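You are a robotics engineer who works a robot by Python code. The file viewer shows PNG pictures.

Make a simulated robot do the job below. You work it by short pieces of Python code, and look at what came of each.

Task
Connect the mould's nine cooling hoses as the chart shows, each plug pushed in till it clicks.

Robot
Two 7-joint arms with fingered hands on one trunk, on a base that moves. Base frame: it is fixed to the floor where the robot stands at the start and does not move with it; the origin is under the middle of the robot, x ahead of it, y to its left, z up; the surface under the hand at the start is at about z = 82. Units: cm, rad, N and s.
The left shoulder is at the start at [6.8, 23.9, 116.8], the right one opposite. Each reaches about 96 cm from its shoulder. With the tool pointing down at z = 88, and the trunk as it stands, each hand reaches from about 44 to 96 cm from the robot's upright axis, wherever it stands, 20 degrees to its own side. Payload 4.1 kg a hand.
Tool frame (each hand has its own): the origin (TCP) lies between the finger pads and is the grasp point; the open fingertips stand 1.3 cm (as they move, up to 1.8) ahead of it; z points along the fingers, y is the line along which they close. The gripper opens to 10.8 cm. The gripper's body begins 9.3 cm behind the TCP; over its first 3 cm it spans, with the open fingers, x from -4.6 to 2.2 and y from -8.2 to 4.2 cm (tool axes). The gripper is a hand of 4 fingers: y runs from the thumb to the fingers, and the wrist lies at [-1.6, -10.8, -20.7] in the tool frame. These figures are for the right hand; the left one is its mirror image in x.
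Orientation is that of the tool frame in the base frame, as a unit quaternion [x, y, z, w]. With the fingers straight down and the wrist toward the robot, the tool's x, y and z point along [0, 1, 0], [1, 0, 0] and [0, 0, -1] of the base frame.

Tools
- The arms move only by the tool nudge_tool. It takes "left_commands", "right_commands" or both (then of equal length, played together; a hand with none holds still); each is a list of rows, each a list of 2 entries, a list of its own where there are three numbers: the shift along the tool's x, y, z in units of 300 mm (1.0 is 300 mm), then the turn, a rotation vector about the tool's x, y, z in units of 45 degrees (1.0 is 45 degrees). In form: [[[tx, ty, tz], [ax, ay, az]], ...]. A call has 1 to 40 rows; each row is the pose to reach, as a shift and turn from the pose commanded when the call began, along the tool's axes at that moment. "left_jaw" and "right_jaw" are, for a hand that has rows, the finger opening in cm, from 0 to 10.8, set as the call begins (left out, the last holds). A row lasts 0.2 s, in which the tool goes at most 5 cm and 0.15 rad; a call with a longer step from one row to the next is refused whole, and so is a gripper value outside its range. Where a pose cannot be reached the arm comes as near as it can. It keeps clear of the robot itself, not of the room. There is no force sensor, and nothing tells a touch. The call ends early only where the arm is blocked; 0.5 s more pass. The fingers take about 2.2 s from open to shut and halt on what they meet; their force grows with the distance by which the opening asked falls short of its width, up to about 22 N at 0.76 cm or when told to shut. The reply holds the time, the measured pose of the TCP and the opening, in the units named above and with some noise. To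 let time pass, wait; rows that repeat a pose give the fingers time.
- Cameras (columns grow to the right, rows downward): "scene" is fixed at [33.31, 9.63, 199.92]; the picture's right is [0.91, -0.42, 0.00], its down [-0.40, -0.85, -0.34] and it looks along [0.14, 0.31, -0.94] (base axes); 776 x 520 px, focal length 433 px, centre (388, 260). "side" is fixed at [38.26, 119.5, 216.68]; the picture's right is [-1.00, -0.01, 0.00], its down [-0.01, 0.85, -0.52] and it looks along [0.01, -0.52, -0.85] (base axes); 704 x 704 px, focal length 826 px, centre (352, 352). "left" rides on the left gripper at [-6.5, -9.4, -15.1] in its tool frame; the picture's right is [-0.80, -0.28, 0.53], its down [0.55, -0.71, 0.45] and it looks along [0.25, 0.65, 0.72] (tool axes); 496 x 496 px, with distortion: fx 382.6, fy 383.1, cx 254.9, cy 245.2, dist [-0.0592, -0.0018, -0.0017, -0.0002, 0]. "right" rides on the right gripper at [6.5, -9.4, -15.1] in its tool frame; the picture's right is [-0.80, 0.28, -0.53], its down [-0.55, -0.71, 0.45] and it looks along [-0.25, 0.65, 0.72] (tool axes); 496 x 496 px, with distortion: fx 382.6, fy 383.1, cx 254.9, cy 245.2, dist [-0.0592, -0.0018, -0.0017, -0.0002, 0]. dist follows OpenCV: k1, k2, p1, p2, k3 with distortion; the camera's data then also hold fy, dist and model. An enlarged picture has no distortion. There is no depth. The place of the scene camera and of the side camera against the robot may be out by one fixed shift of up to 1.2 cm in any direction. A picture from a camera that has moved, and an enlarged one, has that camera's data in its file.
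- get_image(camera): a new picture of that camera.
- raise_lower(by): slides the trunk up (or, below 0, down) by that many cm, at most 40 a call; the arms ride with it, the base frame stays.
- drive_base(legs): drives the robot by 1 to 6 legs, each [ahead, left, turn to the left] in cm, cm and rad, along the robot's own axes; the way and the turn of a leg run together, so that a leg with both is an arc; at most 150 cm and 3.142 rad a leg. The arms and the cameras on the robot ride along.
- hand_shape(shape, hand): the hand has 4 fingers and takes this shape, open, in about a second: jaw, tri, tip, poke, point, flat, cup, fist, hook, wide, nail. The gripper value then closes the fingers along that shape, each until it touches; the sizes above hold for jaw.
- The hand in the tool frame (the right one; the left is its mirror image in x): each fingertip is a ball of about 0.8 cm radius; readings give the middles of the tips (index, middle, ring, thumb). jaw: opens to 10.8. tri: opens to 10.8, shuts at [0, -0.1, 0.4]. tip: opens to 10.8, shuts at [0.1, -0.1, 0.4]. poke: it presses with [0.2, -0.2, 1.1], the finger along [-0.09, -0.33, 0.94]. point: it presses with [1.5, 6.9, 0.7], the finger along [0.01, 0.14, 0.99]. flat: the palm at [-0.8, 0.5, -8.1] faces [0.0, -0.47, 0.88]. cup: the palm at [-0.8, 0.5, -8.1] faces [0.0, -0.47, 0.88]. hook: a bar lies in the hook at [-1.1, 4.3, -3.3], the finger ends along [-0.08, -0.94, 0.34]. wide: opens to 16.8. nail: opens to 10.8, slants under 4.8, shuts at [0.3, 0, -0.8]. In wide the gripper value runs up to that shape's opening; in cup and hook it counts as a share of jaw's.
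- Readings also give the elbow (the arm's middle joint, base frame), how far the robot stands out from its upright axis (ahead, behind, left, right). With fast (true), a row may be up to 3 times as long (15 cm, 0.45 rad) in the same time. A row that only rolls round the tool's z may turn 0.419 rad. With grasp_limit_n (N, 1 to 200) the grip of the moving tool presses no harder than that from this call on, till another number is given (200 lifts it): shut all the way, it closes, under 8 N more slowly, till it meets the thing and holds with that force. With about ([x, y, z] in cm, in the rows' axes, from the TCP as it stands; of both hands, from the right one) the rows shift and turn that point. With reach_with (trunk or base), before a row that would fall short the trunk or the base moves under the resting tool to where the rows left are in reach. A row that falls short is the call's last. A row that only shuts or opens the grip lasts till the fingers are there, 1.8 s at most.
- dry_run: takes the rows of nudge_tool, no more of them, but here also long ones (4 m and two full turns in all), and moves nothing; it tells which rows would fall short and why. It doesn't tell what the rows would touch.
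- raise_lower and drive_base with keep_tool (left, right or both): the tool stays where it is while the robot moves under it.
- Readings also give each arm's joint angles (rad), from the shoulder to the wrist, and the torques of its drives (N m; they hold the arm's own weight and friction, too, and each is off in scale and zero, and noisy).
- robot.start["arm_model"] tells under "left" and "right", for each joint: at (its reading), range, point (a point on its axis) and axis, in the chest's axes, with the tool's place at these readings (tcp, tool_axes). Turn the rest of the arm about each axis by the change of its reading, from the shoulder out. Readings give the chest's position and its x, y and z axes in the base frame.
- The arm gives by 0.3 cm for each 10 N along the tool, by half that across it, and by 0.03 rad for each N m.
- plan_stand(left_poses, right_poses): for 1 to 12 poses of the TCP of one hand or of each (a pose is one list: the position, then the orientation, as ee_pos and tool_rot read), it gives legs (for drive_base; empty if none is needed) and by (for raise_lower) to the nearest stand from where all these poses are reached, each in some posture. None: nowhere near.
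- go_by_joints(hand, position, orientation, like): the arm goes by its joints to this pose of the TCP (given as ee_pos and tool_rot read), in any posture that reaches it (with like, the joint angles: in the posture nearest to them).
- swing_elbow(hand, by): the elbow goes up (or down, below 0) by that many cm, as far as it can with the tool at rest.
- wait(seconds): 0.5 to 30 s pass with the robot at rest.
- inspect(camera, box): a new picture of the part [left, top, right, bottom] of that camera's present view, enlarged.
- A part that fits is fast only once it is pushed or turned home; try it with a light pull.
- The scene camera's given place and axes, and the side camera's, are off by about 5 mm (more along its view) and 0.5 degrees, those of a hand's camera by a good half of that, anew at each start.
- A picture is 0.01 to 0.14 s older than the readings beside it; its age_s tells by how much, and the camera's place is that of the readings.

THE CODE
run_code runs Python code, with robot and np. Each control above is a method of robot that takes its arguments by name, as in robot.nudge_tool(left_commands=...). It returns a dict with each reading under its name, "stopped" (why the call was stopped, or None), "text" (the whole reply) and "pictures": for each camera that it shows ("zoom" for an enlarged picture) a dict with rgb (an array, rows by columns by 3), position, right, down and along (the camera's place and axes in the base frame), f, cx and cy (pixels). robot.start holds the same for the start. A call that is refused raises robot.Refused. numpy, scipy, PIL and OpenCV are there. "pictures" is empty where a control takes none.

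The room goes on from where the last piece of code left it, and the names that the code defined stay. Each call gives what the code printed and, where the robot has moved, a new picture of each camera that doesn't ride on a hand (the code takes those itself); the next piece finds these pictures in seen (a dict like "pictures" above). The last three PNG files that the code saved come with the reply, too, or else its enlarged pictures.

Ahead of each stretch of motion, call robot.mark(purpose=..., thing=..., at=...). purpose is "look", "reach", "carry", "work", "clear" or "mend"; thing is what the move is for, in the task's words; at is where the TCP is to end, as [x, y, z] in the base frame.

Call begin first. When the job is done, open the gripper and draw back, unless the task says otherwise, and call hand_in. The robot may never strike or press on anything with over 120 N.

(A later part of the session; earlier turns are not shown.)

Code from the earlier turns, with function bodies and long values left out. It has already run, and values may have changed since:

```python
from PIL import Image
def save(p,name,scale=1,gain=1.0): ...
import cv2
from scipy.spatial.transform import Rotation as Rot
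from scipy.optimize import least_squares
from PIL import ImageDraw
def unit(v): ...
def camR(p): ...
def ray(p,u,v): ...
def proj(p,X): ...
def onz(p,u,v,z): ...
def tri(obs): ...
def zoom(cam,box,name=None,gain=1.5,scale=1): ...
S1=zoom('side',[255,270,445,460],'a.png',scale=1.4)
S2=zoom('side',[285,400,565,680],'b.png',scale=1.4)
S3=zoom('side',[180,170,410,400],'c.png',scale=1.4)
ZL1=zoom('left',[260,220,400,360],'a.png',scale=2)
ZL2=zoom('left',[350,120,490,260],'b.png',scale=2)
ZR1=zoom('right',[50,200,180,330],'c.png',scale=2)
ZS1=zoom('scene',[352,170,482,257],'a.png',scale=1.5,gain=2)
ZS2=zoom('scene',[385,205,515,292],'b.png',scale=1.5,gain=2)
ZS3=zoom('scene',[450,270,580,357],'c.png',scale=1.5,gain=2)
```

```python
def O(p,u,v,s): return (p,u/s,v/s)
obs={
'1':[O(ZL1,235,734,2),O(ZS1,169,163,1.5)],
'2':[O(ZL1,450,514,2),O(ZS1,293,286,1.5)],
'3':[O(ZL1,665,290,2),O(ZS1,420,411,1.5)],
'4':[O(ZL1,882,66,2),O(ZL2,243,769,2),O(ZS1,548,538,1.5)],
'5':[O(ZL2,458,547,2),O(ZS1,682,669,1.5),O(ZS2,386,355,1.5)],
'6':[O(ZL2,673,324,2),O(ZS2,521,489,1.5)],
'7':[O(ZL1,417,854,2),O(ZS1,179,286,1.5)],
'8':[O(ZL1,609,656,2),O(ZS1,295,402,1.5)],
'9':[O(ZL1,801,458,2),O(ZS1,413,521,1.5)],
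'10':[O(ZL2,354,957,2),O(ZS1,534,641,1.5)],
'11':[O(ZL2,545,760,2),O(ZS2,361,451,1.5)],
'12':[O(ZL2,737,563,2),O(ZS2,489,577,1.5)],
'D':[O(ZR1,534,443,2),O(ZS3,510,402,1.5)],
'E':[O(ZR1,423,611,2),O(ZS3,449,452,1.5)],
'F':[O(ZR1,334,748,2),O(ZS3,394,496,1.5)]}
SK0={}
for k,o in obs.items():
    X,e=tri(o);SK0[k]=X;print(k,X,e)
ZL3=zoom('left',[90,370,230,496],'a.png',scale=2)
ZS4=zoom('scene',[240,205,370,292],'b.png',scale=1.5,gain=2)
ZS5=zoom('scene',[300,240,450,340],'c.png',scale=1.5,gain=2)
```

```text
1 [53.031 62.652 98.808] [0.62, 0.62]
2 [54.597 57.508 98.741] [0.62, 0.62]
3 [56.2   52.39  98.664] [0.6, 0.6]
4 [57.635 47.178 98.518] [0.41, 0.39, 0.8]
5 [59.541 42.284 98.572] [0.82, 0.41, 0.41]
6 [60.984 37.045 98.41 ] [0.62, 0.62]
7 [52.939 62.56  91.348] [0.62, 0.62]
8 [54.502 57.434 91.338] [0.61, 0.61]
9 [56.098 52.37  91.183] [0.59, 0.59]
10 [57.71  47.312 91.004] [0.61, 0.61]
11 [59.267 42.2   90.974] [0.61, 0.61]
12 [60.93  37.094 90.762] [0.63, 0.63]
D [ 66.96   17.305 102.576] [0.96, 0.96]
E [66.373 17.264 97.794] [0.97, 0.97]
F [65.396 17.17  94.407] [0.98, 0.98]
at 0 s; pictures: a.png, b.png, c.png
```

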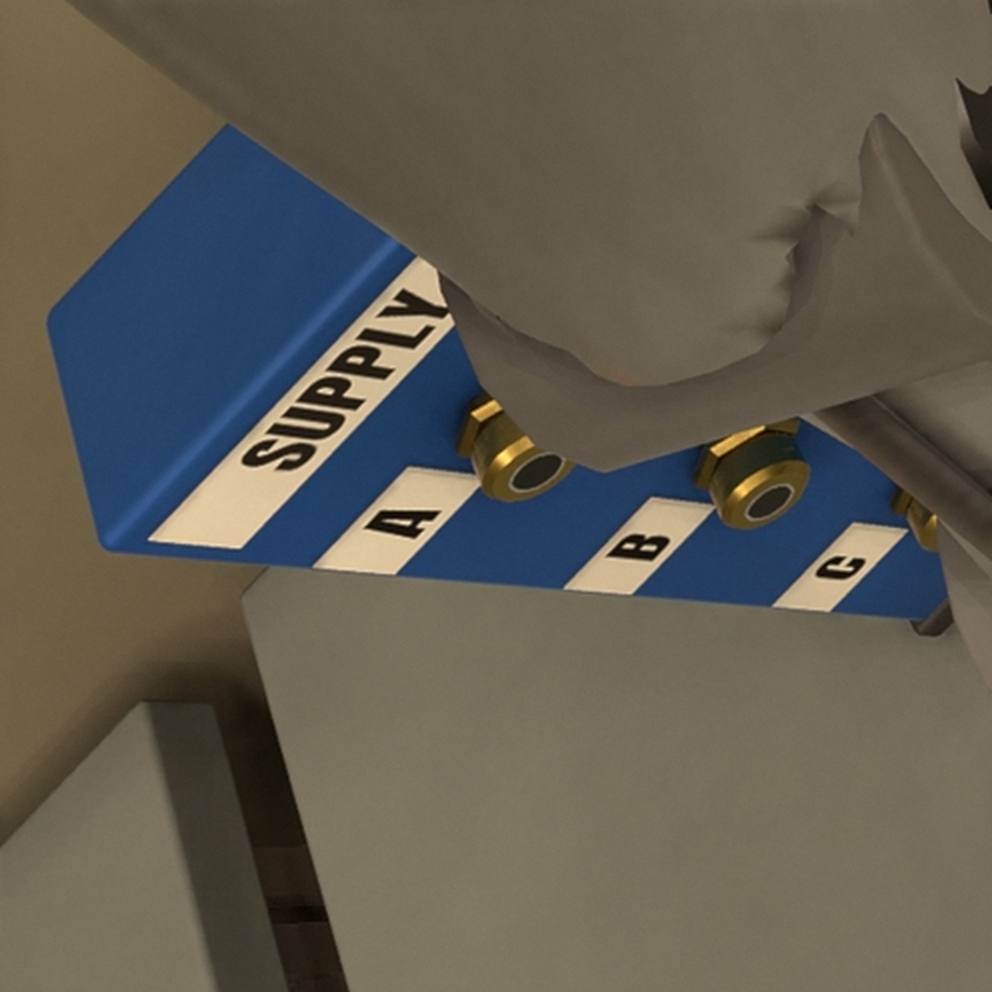

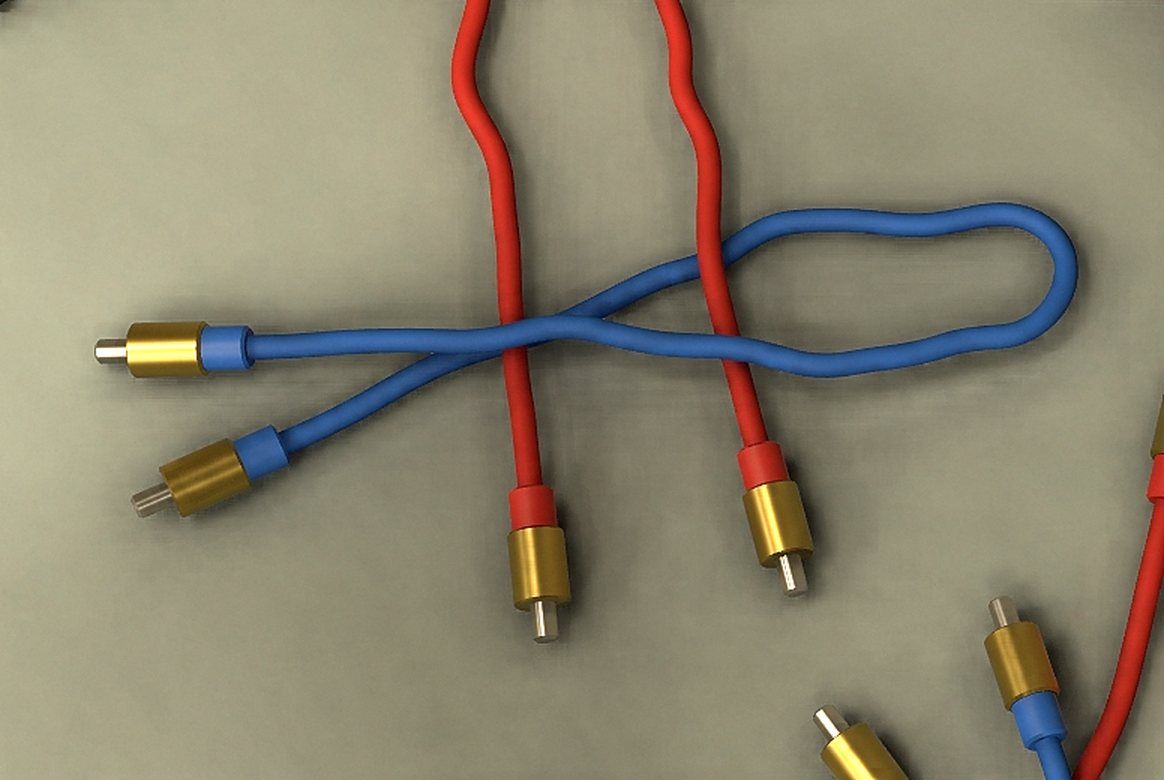

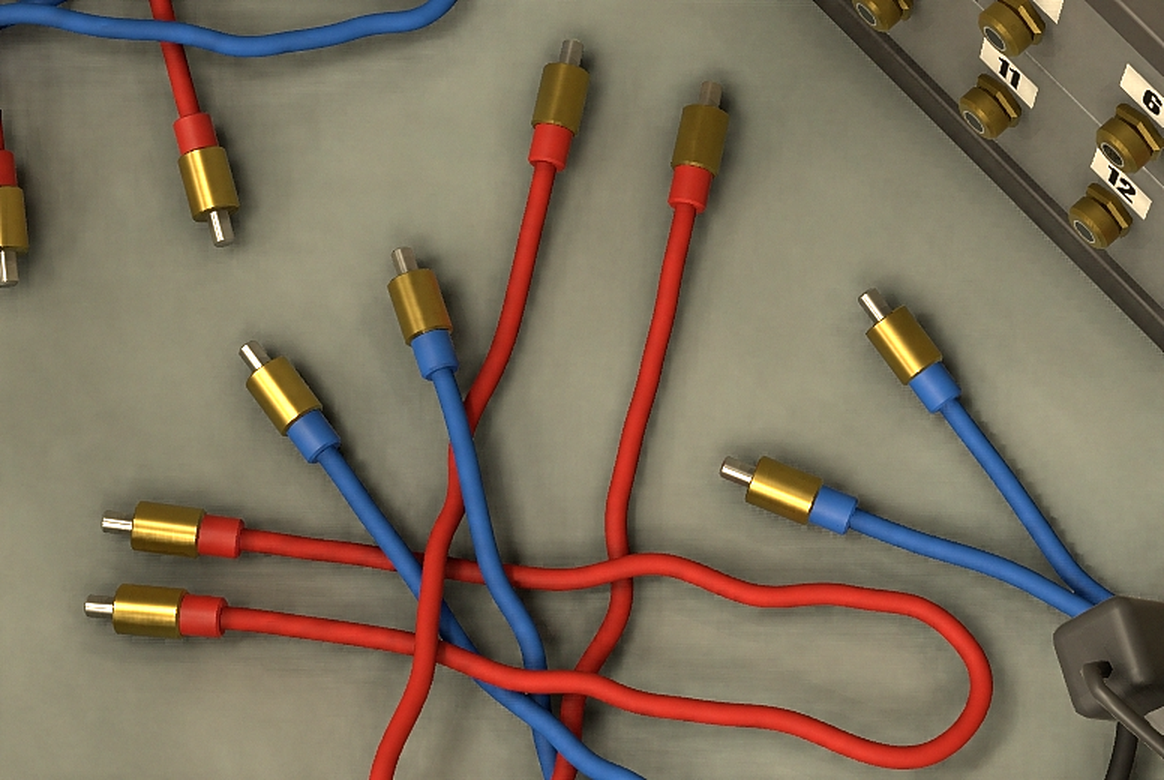

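```python
ZL4=zoom('left',[396,230,496,330],'a.png',scale=2)
ZL5=zoom('left',[386,330,496,470],'b.png',scale=2)
ZR2=zoom('right',[0,396,160,496],'c.png',scale=2)
```

```text
at 0 s; pictures: a.png, b.png, c.png
```

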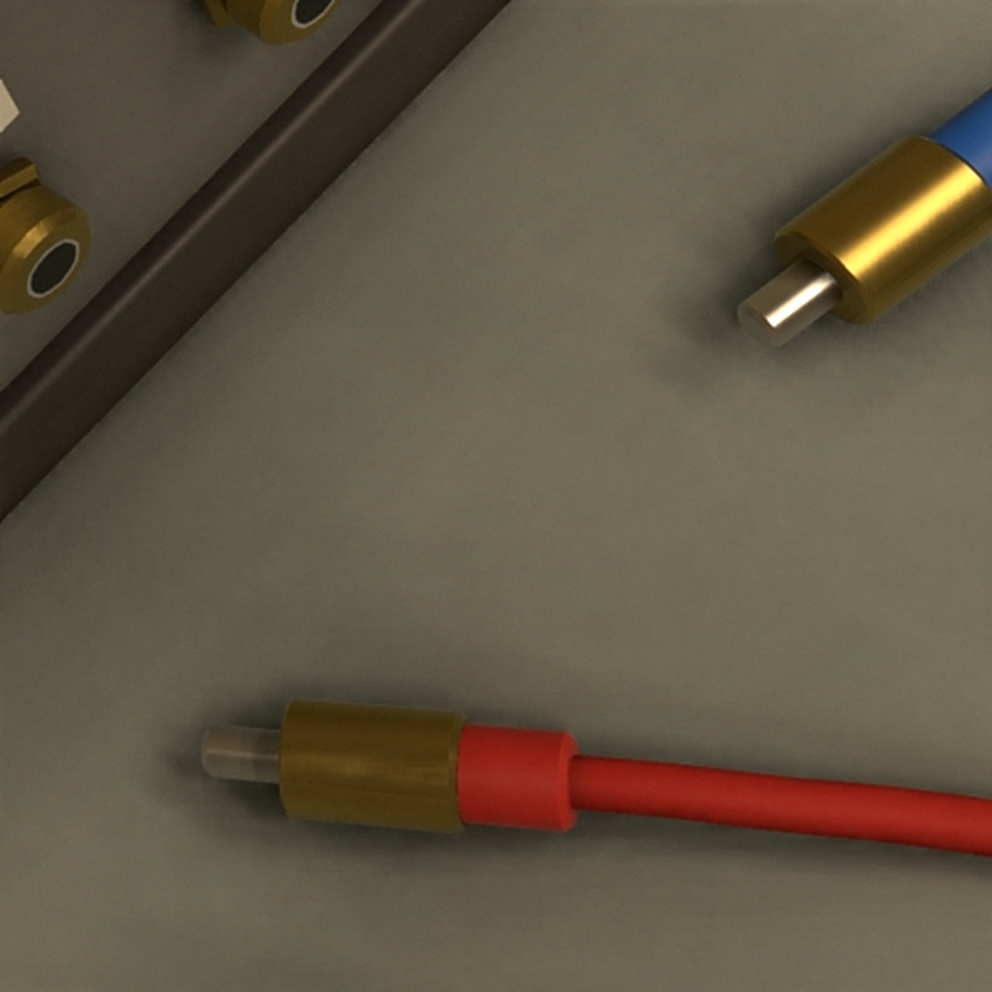

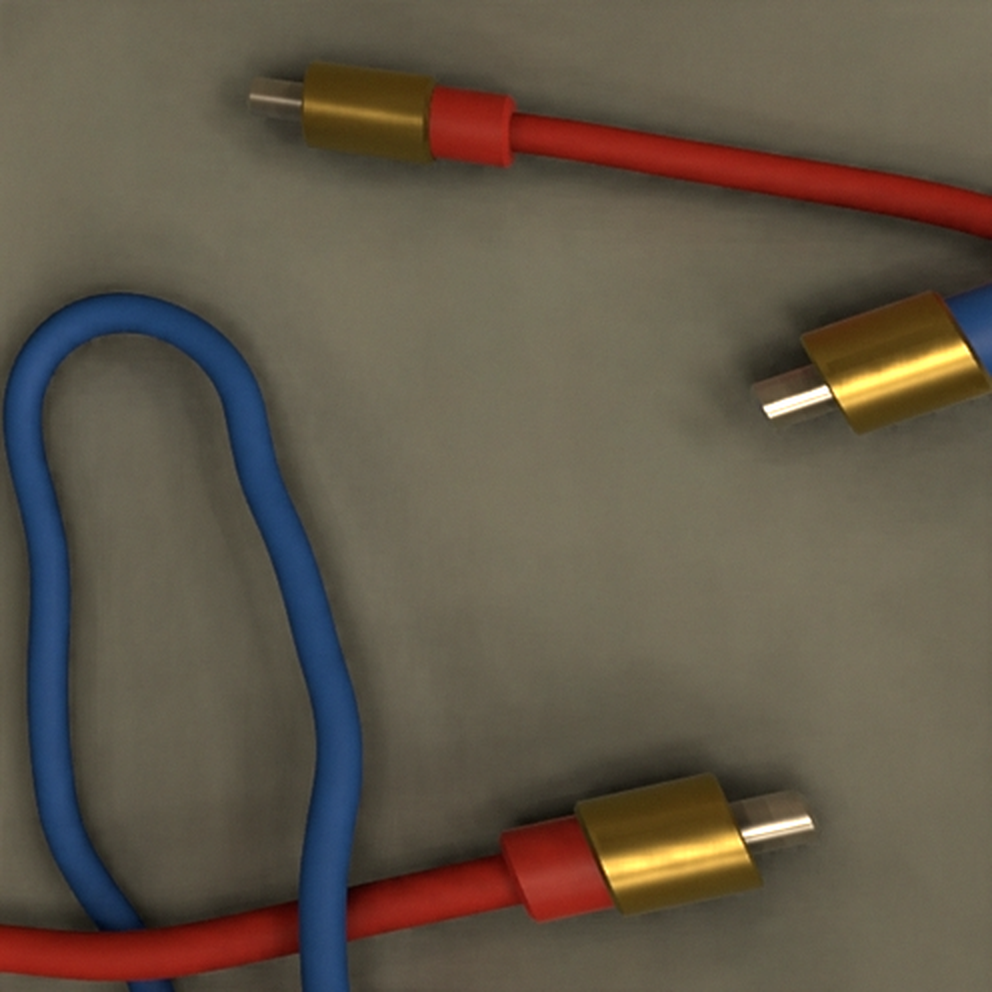

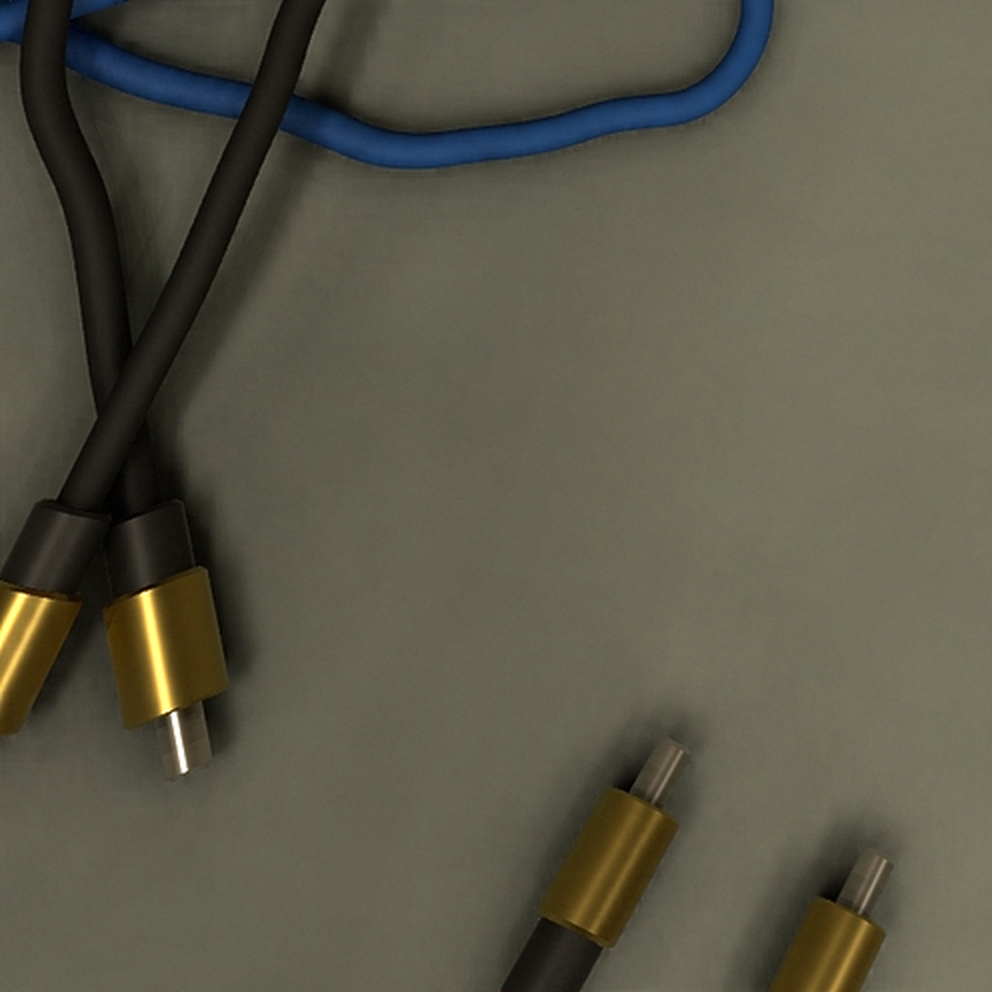

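```python
ZS6=zoom('scene',[375,340,525,440],'a.png',scale=1.5,gain=2)
S4=zoom('side',[200,510,330,640],'b.png',scale=1.4,gain=2)
S5=zoom('side',[150,165,280,295],'c.png',scale=1.4,gain=2)
```

```text
at 0 s; pictures: a.png, b.png, c.png
```

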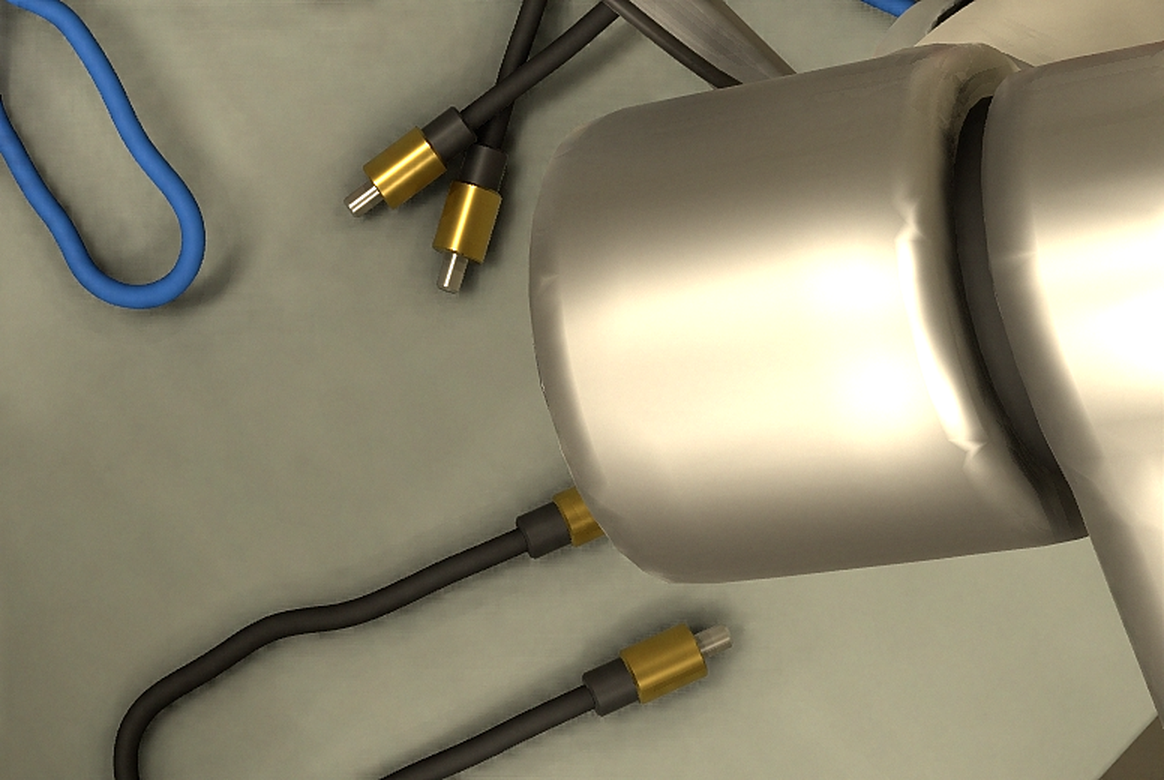

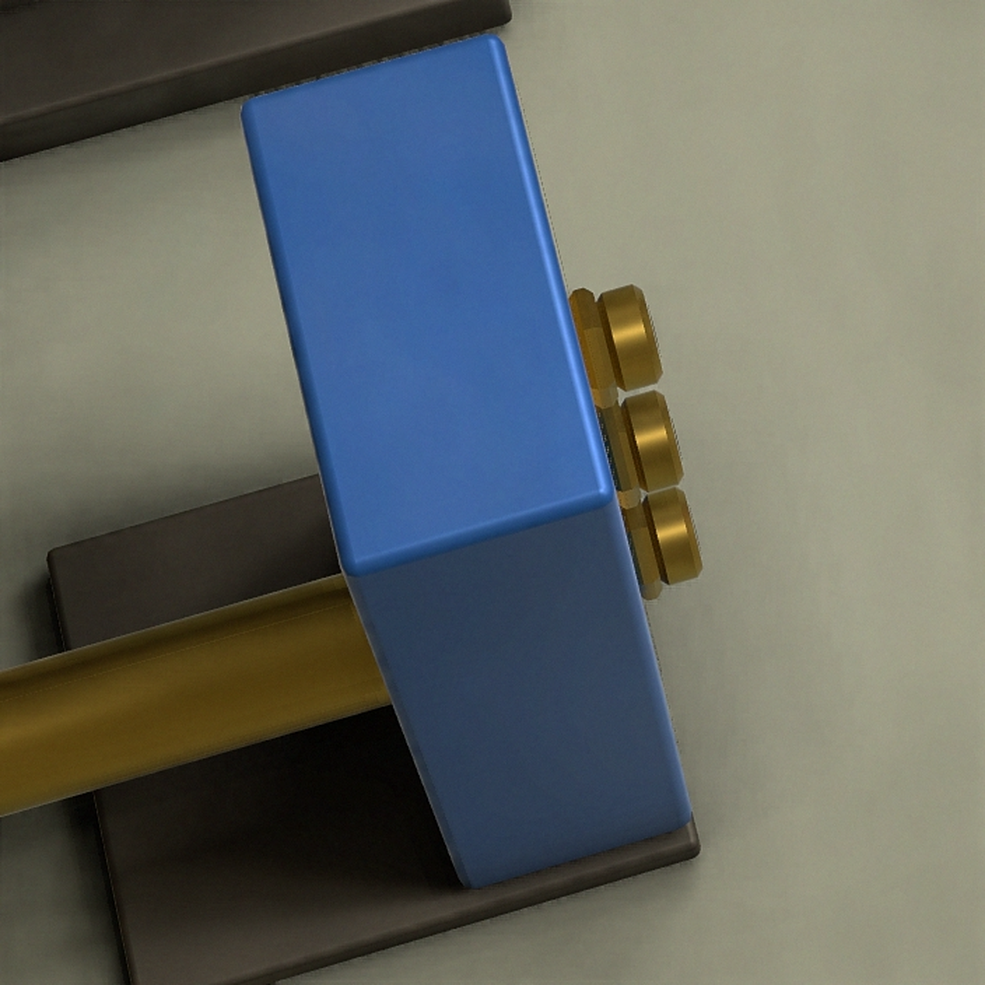

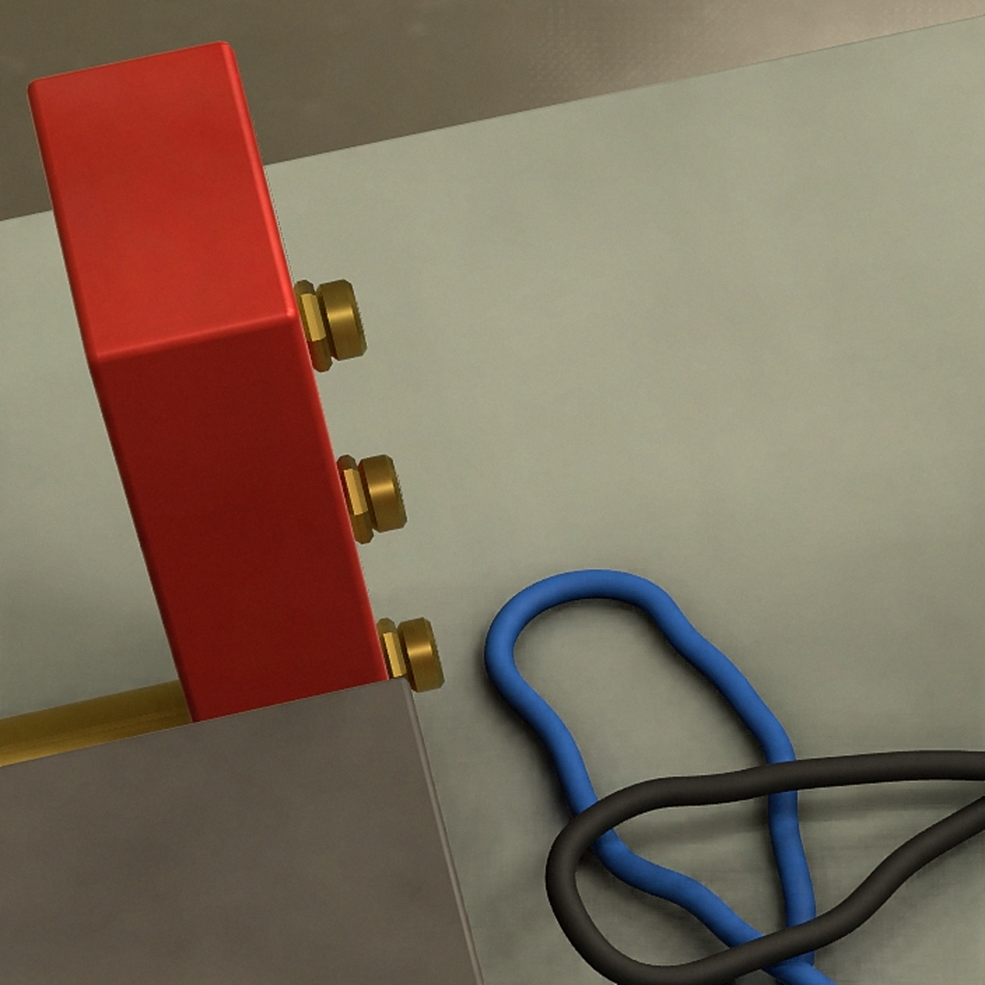

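```python
from scipy.ndimage import map_coordinates, gaussian_filter
CAL={k:np.zeros(6) for k in('scene','side','left','right')}   # camera-frame corrections: t(cm), rotvec
def cor(p,cam,c=None):
    c=CAL[cam] if c is None else c
    R=camR(p); U,_,Vt=np.linalg.svd(R); R=U@Vt
    R2=R@Rot.from_rotvec(c[3:]).as_matrix()
    q=dict(p); q['position']=np.array(p['position'])+R@c[:3]; q['right'],q['down'],q['along']=R2.T
    return q
for z in(ZS1,ZS2,ZS3,ZS4,ZS5,ZS6): z['cam']='scene'
for z in(S1,S2,S3,S4,S5): z['cam']='side'
for z in(ZL1,ZL2,ZL3,ZL4,ZL5): z['cam']='left'
for z in(ZR1,ZR2): z['cam']='right'
def zoom(cam,box,name=None,gain=1.5,scale=1):
    z=robot.inspect(camera=cam,box=[int(round(b)) for b in box])['pictures']['zoom']; z['cam']=cam
    if name: save(z,name,scale,gain)
    return z
def C(p): return cor(p,p['cam'])
PD=dict(rb=0.9,hb=1.3,rp=0.4,lp=1.25,rc=0.72,lc=1.5)
def perp(a):
    e1=np.cross(a,[0,0,1.]) if abs(a[2])<0.9 else np.cross(a,[1.,0,0]); e1=unit(e1); return e1,np.cross(a,e1)
def plug_samples(o,c,a,D):
    cyl=[('b',D['rb'],-D['hb'],D['hb']),('p',D['rp'],D['hb'],D['hb']+D['lp']),('c',D['rc'],-D['hb']-D['lc'],-D['hb'])]
    w=o-c; wp=w-a*(w@a); d=np.linalg.norm(wp); e1=wp/d; e2=np.cross(a,e1)
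    P=[];T=[];K=[]
    for k,r,s0,s1 in cyl:
        th=np.arccos(r/d)
        n={'b':16,'p':7,'c':8}[k]
        for sg in(1,-1):
            for s in np.linspace(s0+0.18,s1-0.18,n):
                P.append(c+a*s+r*(np.cos(th)*e1+sg*np.sin(th)*e2));T.append(a*sg);K.append(k+'s')
        ends={'b':[(s0,-1),(s1,1)],'p':[(s1,1)],'c':[(s0,-1)]}[k]
        for s,sg in ends:
            facing=(w@a-s)*sg>0
            for t in np.linspace(-1.15,1.15,12 if k=='b' else 6):
                tt=t+(np.pi if facing else 0); rr=r-0.04
                P.append(c+a*s+rr*(np.cos(tt)*e1+np.sin(tt)*e2));T.append(-np.sin(tt)*e1+np.cos(tt)*e2);K.append(k+('f' if sg>0 else 'r'))
    return np.array(P),np.array(T),np.array(K),cyl
def plug_vis(o,c,a,P,cyl):
    V=o-P; V/=np.linalg.norm(V,axis=1)[:,None]
    Q=P[:,None,:]+V[:,None,:]*np.linspace(0.1,5,50)[None,:,None]-c
    s=Q@a; rad=np.linalg.norm(Q-s[...,None]*a,axis=-1); hid=np.zeros(len(P),bool)
    for k,r,s0,s1 in cyl: hid|=((rad<r-0.05)&(s>s0+0.03)&(s<s1-0.03)).any(1)
    return ~hid
def smooth(p):
    if 'sm' not in p: p['sm']=gaussian_filter(p['rgb'].astype(float),(0.9,0.9,0))
    return p['sm']
def samp(p,uv):
    im=smooth(p); return np.stack([map_coordinates(im[...,i],[uv[...,1]-0.5,uv[...,0]-0.5],order=1,mode='nearest') for i in range(3)],-1)
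def isbrass(col):
    R,G,B=col[...,0]+2,col[...,1]+2,col[...,2]+2
    return (G/B>1.55)&(R/G>1.05)&(R/G<1.9)
def find_edges(p,q,c,a,D,rng,use=None,occ=None):
    o=q['position'];P,T,K,cyl=plug_samples(o,c,a,D); ok=plug_vis(o,c,a,P,cyl)
    if occ is not None: ok&=~occ(o,P)
    uv=proj(q,P); t=proj(q,P+0.01*T)-uv; t/=np.linalg.norm(t,axis=1)[:,None]; n=np.stack([-t[:,1],t[:,0]],1)
    inn=proj(q,c+a*np.clip((P-c)@a,-9,9)[:,None]*np.where(np.char.endswith(K,'s'),1,0.3)[:,None])-uv
    side=np.char.endswith(K,'s')
    ain=proj(q,P-a*np.sign((P-c)@a)[:,None]*0.1)-uv
    inn=np.where(side[:,None],inn,ain)
    n*=np.where((n*inn).sum(1)>0,-1,1)[:,None]
    ppc=q['f']/((c-o)@q['along']); m=max(2.5,rng*ppc); ds=np.arange(-m-1,m+1.01,0.5)
    pts=uv[:,None,:]+n[:,None,:]*ds[None,:,None]; col=samp(p,pts)
    lg=np.log(col+6); feat=np.concatenate([np.sqrt(col)*0.25,(lg[...,1:2]-lg[...,2:3])*1.2,(lg[...,0:1]-lg[...,1:2])*1.2],-1)
    g=np.linalg.norm(feat[:,2:]-feat[:,:-2],axis=-1); dd=ds[1:-1]
    off=max(2.0,0.07*ppc)
    bi=isbrass(samp(p,pts[:,1:-1]-n[:,None,:]*off)); bo=isbrass(samp(p,pts[:,1:-1]+n[:,None,:]*off))
    isb=np.char.startswith(K,'b')[:,None]
    g=g*np.where(isb,np.where(bi,np.where(bo,0.25,1),0.0),np.where(bi|bo,0.0,1))
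    gw=g*np.exp(-0.5*(dd/(m*0.9))**2); i=np.clip(gw.argmax(1),1,len(dd)-2); ar=np.arange(len(P))
    g0,g1,g2=g[ar,i-1],g[ar,i],g[ar,i+1]; den=g0-2*g1+g2
    sub=np.where((den<-1e-6)&(g0>0)&(g2>0),0.5*(g0-g2)/np.where(den<-1e-6,den,-1),0).clip(-1,1)
    e=uv+n*(dd[i]+0.5*sub)[:,None]
    H,W=p['rgb'].shape[:2]
    ok&=(g1>0.035)&(uv[:,0]>4)&(uv[:,0]<W-4)&(uv[:,1]>4)&(uv[:,1]<H-4)
    if use is not None: ok&=np.isin(K,use)
    wt=np.where(np.char.startswith(K,'b'),1,0.5)*np.minimum(1,g1/0.12)
    return dict(ok=ok,e=e,n=n,w=wt,K=K,ppc=ppc)
def edge_res(q,c,a,D,E):
    P=plug_samples(q['position'],c,a,D)[0]
    return (((proj(q,P)-E['e'])*E['n']).sum(1)*E['w'])[E['ok']]
def ax(yaw,pit): return np.array([np.cos(yaw)*np.cos(pit),np.sin(yaw)*np.cos(pit),np.sin(pit)])
def ang(a): return np.arctan2(a[1],a[0]),np.arcsin(np.clip(a[2],-1,1))
def fit_plug(pics,c,a,prior=None,rngs=(0.45,0.3,0.18,0.1,0.08),D=None,occ=None,use=None):
    D=D or PD; a0=unit(a); e1,e2=perp(a0); x=np.r_[c,0,0]; qs=[C(p) for p in pics]
    A=lambda x:unit(a0+x[3]*e1+x[4]*e2)
    for rg in rngs:
        Es=[find_edges(p,q,x[:3],A(x),D,rg,use,occ) for p,q in zip(pics,qs)]
        def f(x):
            r=[edge_res(q,x[:3],A(x),D,E) for q,E in zip(qs,Es)]
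            r=np.concatenate(r); k=1.0+rg*4; r=np.sign(r)*k*np.sqrt(np.log1p((r/k)**2))
            return np.r_[r,prior(x[:3],A(x)) if prior else [],(x[:3]-c)*0.2,x[3:]*0.5]
        s=least_squares(f,x,x_scale=[1,1,1,.3,.3]); x=s.x
    r=np.concatenate([edge_res(q,x[:3],A(x),D,E) for q,E in zip(qs,Es)])
    cov=np.linalg.inv(s.jac.T@s.jac)
    return dict(c=x[:3],a=A(x),Es=Es,med=float(np.median(np.abs(r))) if len(r) else 99,n=[int(E['ok'].sum()) for E in Es],sd=np.sqrt(np.diag(cov)))
def draw_plug(dr,q,c,a,s=1,off=(0,0),col=(0,255,255),D=None):
    D=D or PD;P,T,K,cyl=plug_samples(q['position'],c,a,D); ok=plug_vis(q['position'],c,a,P,cyl)
    for u,v in (proj(q,P[ok])-off)*s: dr.ellipse([u-1,v-1,u+1,v+1],fill=col)
def tile(items,name,size=330,cols=3,gain=1.7,half=3.6):
    rows=(len(items)+cols-1)//cols; W=Image.new('RGB',(size*min(cols,len(items)),size*rows))
    for i,it in enumerate(items):
        p,c,a=it[:3]; q=C(p); uv=proj(q,c); h=half*q['f']/((c-q['position'])@q['along'])
        b=[int(uv[0]-h),int(uv[1]-h)]; n=int(2*h)
        im=Image.fromarray(np.clip(p['rgb']*gain,0,255).astype(np.uint8)).crop([b[0],b[1],b[0]+n,b[1]+n]).resize((size,size),Image.LANCZOS)
        dr=ImageDraw.Draw(im)
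        if a is not None: draw_plug(dr,q,c,a,size/n,np.array(b))
        if len(it)>3: dr.text((3,3),it[3],fill=(255,255,0))
        W.paste(im,(size*(i%cols),size*(i//cols)))
    W.save(name)
# body centre and tip picks (display px, scale)
picks={
'R2a':[(ZS5,1.5,560,95,572,42),(S1,1.4,126,662,88,706),(ZL4,2,373,766,203,752)],
'R2b':[(ZS5,1.5,700,138,712,84),(S1,1.4,234,757,194,802),(ZL5,2,370,112,251,96)],
'B2a':[(ZS5,1.5,420,303,402,251),(S1,1.4,467,618,458,676),(ZL5,2,895,362,760,402)],
'B2b':[(ZS5,1.5,283,394,247,346),(S1,1.4,626,607,640,663)],
'R3a':[(ZS5,1.5,167,528,104,521),(S1,1.4,782,547,838,574)],
'R3b':[(ZS5,1.5,149,610,86,605),(S1,1.4,827,486,881,516)],
'B3a':[(ZS5,1.5,904,344,868,295),(S1,1.4,53,412,60,464),(ZL4,2,886,228,757,326)],
'B3b':[(ZS5,1.5,783,489,724,467)],
'R1a':[(ZS4,1.5,778,523,796,590),(S1,1.4,610,820,619,768),(ZL5,2,668,843,808,811)],
'R1b':[(ZS4,1.5,540,568,546,638),(S1,1.4,827,872,842,820)],
'B1a':[(ZS4,1.5,166,349,96,351),(S2,1.4,626,367,670,385)],
'B1b':[(ZS4,1.5,204,477,135,507),(S2,1.4,630,276,678,271)],
'K2a':[(ZS6,1.5,404,167,351,209),(S3,1.4,545,409,590,408)],
'K2b':[(ZS6,1.5,467,223,448,289),(S3,1.4,524,366,557,343),(ZR2,2,166,646,189,770)],
'K3a':[(S3,1.4,538,209,491,207),(ZR2,2,609,867,679,743)],
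'K3b':[(ZS6,1.5,664,663,729,635),(S3,1.4,548,130,502,128)],
'K1a':[(S2,1.4,517,697,466,703)],
'K1b':[(S2,1.4,539,813,487,820)]}
for k,v in picks.items():
    if len(v)>1: print(k,*tri([(p,u/s,w/s) for p,s,u,w,_,_ in v]))
```

```text
R2a [49.798 49.372 88.005] [2.51, 2.33, 2.08]
R2b [50.122 50.135 79.745] [2.66, 1.46, 1.46]
B2a [40.078 46.272 84.405] [0.47, 0.4, 0.78]
B2b [34.598 45.825 83.976] [0.18, 0.18]
R3a [28.991 43.119 83.649] [0.18, 0.18]
R3b [27.32  40.625 83.757] [0.18, 0.18]
B3a [55.246 37.625 83.832] [0.52, 0.43, 0.85]
R1a [35.047 53.918 83.885] [0.45, 0.36, 0.68]
R1b [27.813 56.113 84.055] [0.14, 0.14]
B1a [19.749 68.268 83.857] [0.33, 0.33]
B1b [19.338 63.573 83.871] [0.27, 0.27]
K2a [48.499 17.99  83.949] [0.03, 0.03]
K2b [49.56  14.593 83.107] [0.9, 0.18, 1.05]
K3a [49.256  3.126 80.856] [0.3, 0.3]
K3b [49.063  0.421 83.653] [0.02, 0.02]
at 0 s; pictures: none, as the robot has not moved
```

```python
picks['R2a']=[(ZS5,1.5,560,95,572,42),(S1,1.4,234,757,194,802),(ZL5,2,370,112,251,96)]
picks['R2b']=[(ZS5,1.5,700,138,712,84),(S1,1.4,126,662,88,706),(ZL4,2,373,766,203,752)]
obs['A']=[O(ZL3,541,471,2),O(S4,656,331,1.4)]
obs['B']=[O(ZL3,776,501,2),O(S4,677,436,1.4)]
obs['C']=[O(S4,697,533,1.4)]
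obs['D'].append(O(S5,362,317,1.4));obs['E'].append(O(S5,402,490,1.4));obs['F'].append(O(S5,438,651,1.4))
CAMS=['scene','side','left','right']
def sock_model(g):
    # g: mould x,y,z(upper),yaw,dx,dz ; supply x,y,z(top) ; return x,y,z(top) ; dzm
    F=ax(g[3],0);Lf=np.array([-F[1],F[0],0]);Z=np.array([0,0,1.]);S={}
    for i in range(12): S[str(i+1)]=g[:3]+Lf*g[4]*(2.5-i%6)-Z*g[5]*(i//6)
    for i in range(3): S['ABC'[i]]=g[6:9]-Z*g[12]*i; S['DEF'[i]]=g[9:12]-Z*g[12]*i
    return S
G=np.array([57,50,98.6,0.3,5.4,7.5, 48,82,103, 67,17,103, 6.0])
names=list(picks)
def cam_prior(cal,sh,pic0):
    r=[sh/0.6]
    for k in('scene','side'):
        R=camR(pic0[k]); r+= [(cal[k][:3]-R.T@sh)/np.array([.35,.35,.6]),cal[k][3:]/0.006]
    for k in('left','right'): r+=[cal[k][:3]/np.array([.2,.2,.35]),cal[k][3:]/0.004]
    return np.concatenate(r)
P0=robot.start['pictures']
def f(x):
    cal={k:x[6*i:6*i+6] for i,k in enumerate(CAMS)};sh=x[24:27];g=x[27:40];zt=x[40];pl=x[41:].reshape(-1,2)
    S=sock_model(g);r=[cam_prior(cal,sh,P0)]
    for k,o in obs.items():
        for p,u,v in o: r.append((proj(cor(p,p['cam'],cal[p['cam']]),S[k])-[u,v])/(1.5 if p['cam']=='side' else 0.7))
    for n,xy in zip(names,pl):
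        for p,s,u,v,_,_ in picks[n]: r.append((proj(cor(p,p['cam'],cal[p['cam']]),np.r_[xy,zt])-[u/s,v/s])/1.5)
    return np.concatenate(r)
pl0=np.array([onz(v[0][0],v[0][2]/v[0][1],v[0][3]/v[0][1],83.5)[:2] for v in picks.values()])
s=least_squares(f,np.r_[np.zeros(27),G,83.5,pl0.ravel()],loss='soft_l1')
x=s.x;sd=np.sqrt(np.diag(np.linalg.inv(s.jac.T@s.jac)))
for i,k in enumerate(CAMS): CAL[k]=x[6*i:6*i+6].copy();print(k,CAL[k],sd[6*i:6*i+6])
G=x[27:40].copy();print(x[24:27],G,sd[27:40],x[40],sd[40],np.sqrt(np.mean(s.fun**2)),np.abs(s.fun).max())
SK=sock_model(G);zp=x[40]
PL={}
items=[]
for n,xy in zip(names,x[41:].reshape(-1,2)):
    p,sc,u,v,tu,tv=picks[n][0];c=np.r_[xy,zp];a=unit(onz(C(p),tu/sc,tv/sc,zp)-onz(C(p),u/sc,v/sc,zp))
    r=fit_plug([t[0] for t in picks[n]],c,a,prior=lambda c,a:np.array([(c[2]-zp)*5,a[2]*10]));PL[n]=r
    print(n,r['c'],np.degrees(ang(r['a'])),round(r['med'],2),r['n'])
    if n in('R2a','R2b','B2a','K2b'): items+=[(t[0],r['c'],r['a'],n) for t in picks[n]]
tile(items,'a.png',cols=3)
```

```text
scene [-0.019  0.193 -0.423 -0.012  0.004  0.008] [0.299 0.301 0.385 0.002 0.002 0.003]
side [-0.182 -0.257 -0.284  0.003  0.005 -0.001] [0.389 0.385 0.619 0.002 0.002 0.003]
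left [ 0.149 -0.014  0.031 -0.001 -0.    -0.005] [0.206 0.17  0.266 0.003 0.002 0.002]
right [-0.071 -0.108 -0.17  -0.    -0.003 -0.001] [0.181 0.196 0.297 0.003 0.003 0.003]
[ 0.015 -0.163  0.211] [ 57.543  49.339  96.865   0.295   5.503   8.014  47.678  81.987 100.672  67.459  16.696 100.849   6.524] [0.26  0.201 0.348 0.003 0.029 0.061 0.263 0.308 0.335 0.296 0.213 0.342 0.052] 82.95755994710696 0.4220167614804344 0.6264928304165154 3.291063874851526
R2a [47.828 50.459 82.673] [53.147  1.62 ] 0.54 [81, 83, 77]
R2b [51.822 46.751 82.618] [52.383 -1.411] 0.51 [82, 88, 78]
B2a [39.878 45.201 82.901] [82.218 -1.262] 0.65 [77, 89, 62]
B2b [34.106 44.523 82.707] [99.974 14.978] 0.51 [86, 84]
R3a [28.541 41.704 82.645] [146.917   0.448] 0.41 [84, 90]
R3b [26.871 39.199 82.74 ] [149.649 -11.637] 0.47 [80, 95]
B3a [55.21 36.45 82.67] [100.685   9.888] 0.46 [83, 85, 59]
B3b [48.895 33.612 82.573] [132.643   4.128] 0.72 [96]
R1a [34.821 53.164 82.684] [-98.224 -18.917] 0.42 [95, 77, 77]
R1b [27.324 55.062 82.649] [-107.198  -17.448] 0.58 [92, 78]
B1a [19.391 67.159 82.661] [154.745  -2.715] 0.4 [80, 96]
B1b [18.938 62.513 82.765] [-176.754    6.861] 0.4 [83, 86]
K2a [48.045 16.285 82.78 ] [-169.726   -7.075] 0.6 [89, 65]
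K2b [49.307 13.875 82.606] [-133.54    -6.356] 0.42 [97, 81, 86]
K3a [48.825  3.729 82.703] [-0.988  4.334] 0.79 [96, 83]
K3b [48.417 -1.381 82.816] [-1.424  4.967] 0.71 [85, 97]
K1a [25.262 83.298 82.825] [ 6.813 -7.926] 0.7 [98]
K1b [24.5   88.456 82.811] [ 6.869 -7.997] 0.73 [98]
at 0 s; pictures: a.png
```

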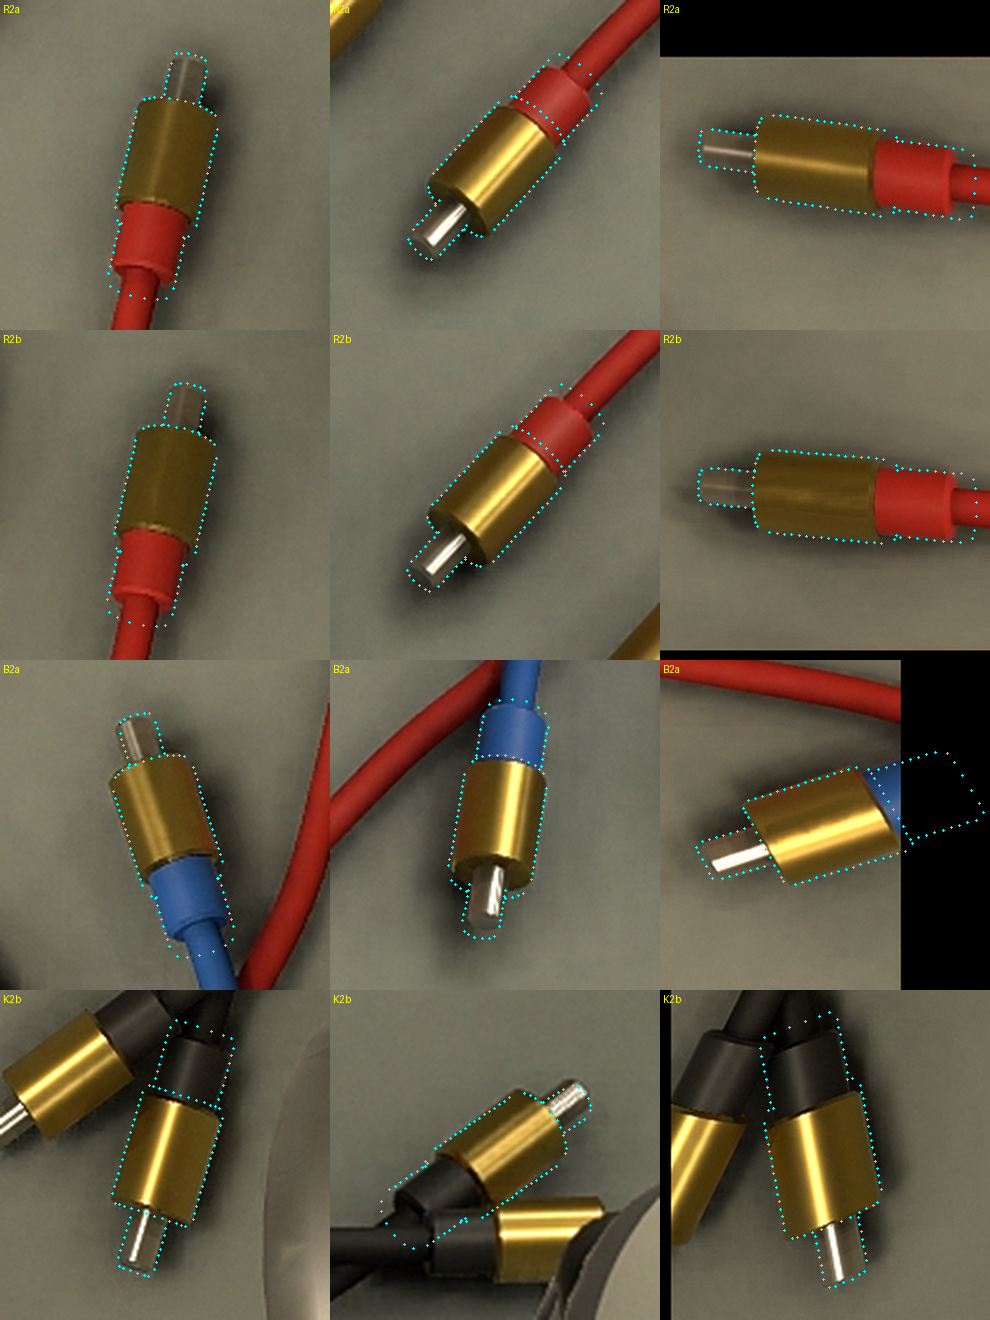

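```python
PD=dict(rb=0.88,hb=1.2,rp=0.38,lp=1.2,rc=0.7,lc=1.3)
keys=list(PD)
for it in range(3):
    for n in names:
        r=PL[n];PL[n]=fit_plug([t[0] for t in picks[n]],r['c'],r['a'],prior=lambda c,a:np.array([(c[2]-82.8)*3,a[2]*5]),rngs=(0.3,0.18,0.1) if it==0 else (0.12,0.08))
    use=[n for n in names if len(picks[n])>1 and n[0]!='K']
    QS={n:[C(t[0]) for t in picks[n]] for n in use}
    def f(x):
        D=dict(zip(keys,x[:6]));r=[]
        for n,y in zip(use,x[6:].reshape(-1,5)):
            for q,E in zip(QS[n],PL[n]['Es']): r.append(edge_res(q,y[:3],ax(*y[3:]),D,E))
        return np.concatenate(r)
    s=least_squares(f,np.r_[[PD[k] for k in keys],np.concatenate([np.r_[PL[n]['c'],ang(PL[n]['a'])] for n in use])],loss='cauchy',f_scale=0.6,max_nfev=15)
    PD=dict(zip(keys,s.x[:6]));print({k:round(v,3) for k,v in PD.items()},np.median(np.abs(s.fun)))
for n in names: r=PL[n];print(n,r['c'],np.degrees(ang(r['a'])),round(r['med'],2),r['n'])
items=[]
for n in('R2a','R1a','B2b','R3b'): items+=[(t[0],PL[n]['c'],PL[n]['a'],n) for t in picks[n]]
tile(items,'a.png',cols=3)
YAW=G[3];Fw=ax(YAW,0);Lf=np.array([-Fw[1],Fw[0],0]);Zu=np.array([0,0,1.]);ORG=np.r_[G[:2],0]
def B2W(f,l,z): return ORG+Fw*f+Lf*l+Zu*z
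def W2B(X): d=np.asarray(X)-ORG; return np.stack([d@Fw,d@Lf,d[...,2]],-1)
def topmap(p,name,z=82.4,fr=(-55,15),lr=(-62,58),ppc=10,gain=1.8):
    q=C(p);ff=np.arange(fr[1],fr[0],-1/ppc);ll=np.arange(lr[1],lr[0],-1/ppc)
    X=ORG+ff[:,None,None]*Fw+ll[None,:,None]*Lf+Zu*z;uv=proj(q,X).astype(np.float32)-0.5
    im=cv2.remap(p['rgb'],uv[...,0],uv[...,1],cv2.INTER_CUBIC)
    im=Image.fromarray(np.clip(im*gain,0,255).astype(np.uint8));dr=ImageDraw.Draw(im)
    for f_ in range(int(np.ceil(fr[0]/10))*10,int(fr[1]),10):
        for l_ in range(int(np.ceil(lr[0]/10))*10,int(lr[1]),10):
            u,v=(lr[1]-l_)*ppc,(fr[1]-f_)*ppc;dr.line([u-3,v,u+3,v],fill=(255,255,0));dr.line([u,v-3,u,v+3],fill=(255,255,0))
            if f_==int(np.ceil(fr[0]/10))*10 or l_==int(np.ceil(lr[0]/10))*10: dr.text((u+3,v+2),f'{f_},{l_}',fill=(255,255,0))
    if name: im.save(name)
    return im
P0['scene']['cam']='scene';P0['side']['cam']='side'
topmap(P0['scene'],'b.png');topmap(zoom('side',[150,130,620,700]),'c.png')
for n in names: print(n,W2B(PL[n]['c']),round(np.degrees(ang(PL[n]['a'])[0]-YAW)))
print({k:W2B(v) for k,v in SK.items()},W2B(np.zeros(3)))
```

```text
{'rb': np.float64(0.867), 'hb': np.float64(1.175), 'rp': np.float64(0.359), 'lp': np.float64(1.168), 'rc': np.float64(0.704), 'lc': np.float64(1.382)} 0.28491511702776984
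{'rb': np.float64(0.866), 'hb': np.float64(1.173), 'rp': np.float64(0.353), 'lp': np.float64(1.156), 'rc': np.float64(0.704), 'lc': np.float64(1.395)} 0.2922088382745752
{'rb': np.float64(0.866), 'hb': np.float64(1.173), 'rp': np.float64(0.355), 'lp': np.float64(1.156), 'rc': np.float64(0.704), 'lc': np.float64(1.397)} 0.2916276557850385
R2a [47.908 50.58  82.699] [53.335  2.129] 0.26 [85, 93, 88]
R2b [51.893 46.865 82.664] [53.039 -0.248] 0.25 [84, 94, 88]
B2a [39.868 45.296 83.172] [82.326 -2.399] 0.35 [82, 90, 77]
B2b [34.104 44.508 82.685] [101.014  -1.195] 0.35 [84, 93]
R3a [28.435 41.78  82.661] [146.491   1.625] 0.32 [90, 93]
R3b [26.775 39.273 82.759] [147.69   -7.149] 0.28 [84, 94]
B3a [55.182 36.566 82.763] [99.64   5.043] 0.48 [90, 88, 69]
B3b [48.853 33.65  82.581] [132.517   2.984] 0.2 [98]
R1a [34.816 53.144 82.787] [-98.184  -6.737] 0.49 [94, 80, 97]
R1b [27.322 55.026 82.747] [-106.116   -4.432] 0.27 [92, 78]
B1a [19.281 67.209 82.68 ] [154.644  -1.834] 0.16 [83, 98]
B1b [18.804 62.51  82.789] [-176.848    6.592] 0.19 [98, 90]
K2a [48.116 16.301 82.817] [-169.049   -5.441] 0.47 [96, 71]
K2b [49.226 13.794 82.717] [-133.199   -4.002] 0.58 [96, 83, 90]
K3a [48.743  3.731 82.708] [-3.451 -0.582] 0.28 [89, 80]
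K3b [48.481 -1.392 82.813] [-2.523  1.183] 0.23 [90, 90]
K1a [25.243 83.258 82.697] [ 8.336 -2.535] 0.28 [94]
K1b [24.478 88.432 82.72 ] [ 8.652 -1.954] 0.28 [94]
R2a [-8.857  3.991 82.699] 36
R2b [-6.124 -0.723 82.664] 36
B2a [-18.086   1.275  83.172] 65
B2b [-23.83    2.198  82.685] 84
R3a [-30.048   1.237  82.661] 130
R3b [-32.365  -0.678  82.759] 131
B3a [ -5.975 -11.533  82.763] 83
B3b [-12.879 -12.482  82.581] 116
R1a [-20.636  10.253  82.787] -115
R1b [-27.258  14.234  82.747] -123
B1a [-31.406  28.23   82.68 ] 138
B1b [-33.23   23.873  82.789] -194
K2a [-18.631 -28.866  82.817] -186
K2b [-18.299 -31.587  82.717] -150
K3a [-21.689 -41.074  82.708] -20
K3b [-23.43  -45.899  82.813] -19
K1a [-21.033  41.85   82.697] -9
K1b [-20.259  47.022  82.72 ] -8
{'1': array([ 0.   , 13.758, 96.865]), '2': array([ 0.   ,  8.255, 96.865]), '3': array([ 0.   ,  2.752, 96.865]), '4': array([-0.   , -2.752, 96.865]), '5': array([-0.   , -8.255, 96.865]), '6': array([ -0.   , -13.758,  96.865]), '7': array([ 0.   , 13.758, 88.85 ]), '8': array([ 0.   ,  8.255, 88.85 ]), '9': array([ 0.   ,  2.752, 88.85 ]), '10': array([-0.   , -2.752, 88.85 ]), '11': array([-0.   , -8.255, 88.85 ]), '12': array([ -0.   , -13.758,  88.85 ]), 'A': array([  0.062,  34.106, 100.672]), 'D': array([ -0.01 , -34.115, 100.849]), 'B': array([ 0.062, 34.106, 94.148]), 'E': array([ -0.01 , -34.115,  94.325]), 'C': array([ 0.062, 34.106, 87.624]), 'F': array([ -0.01 , -34.115,  87.8  ])} [-69.408 -30.462   0.   ]
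at 0 s; pictures: a.png, b.png, c.png
```

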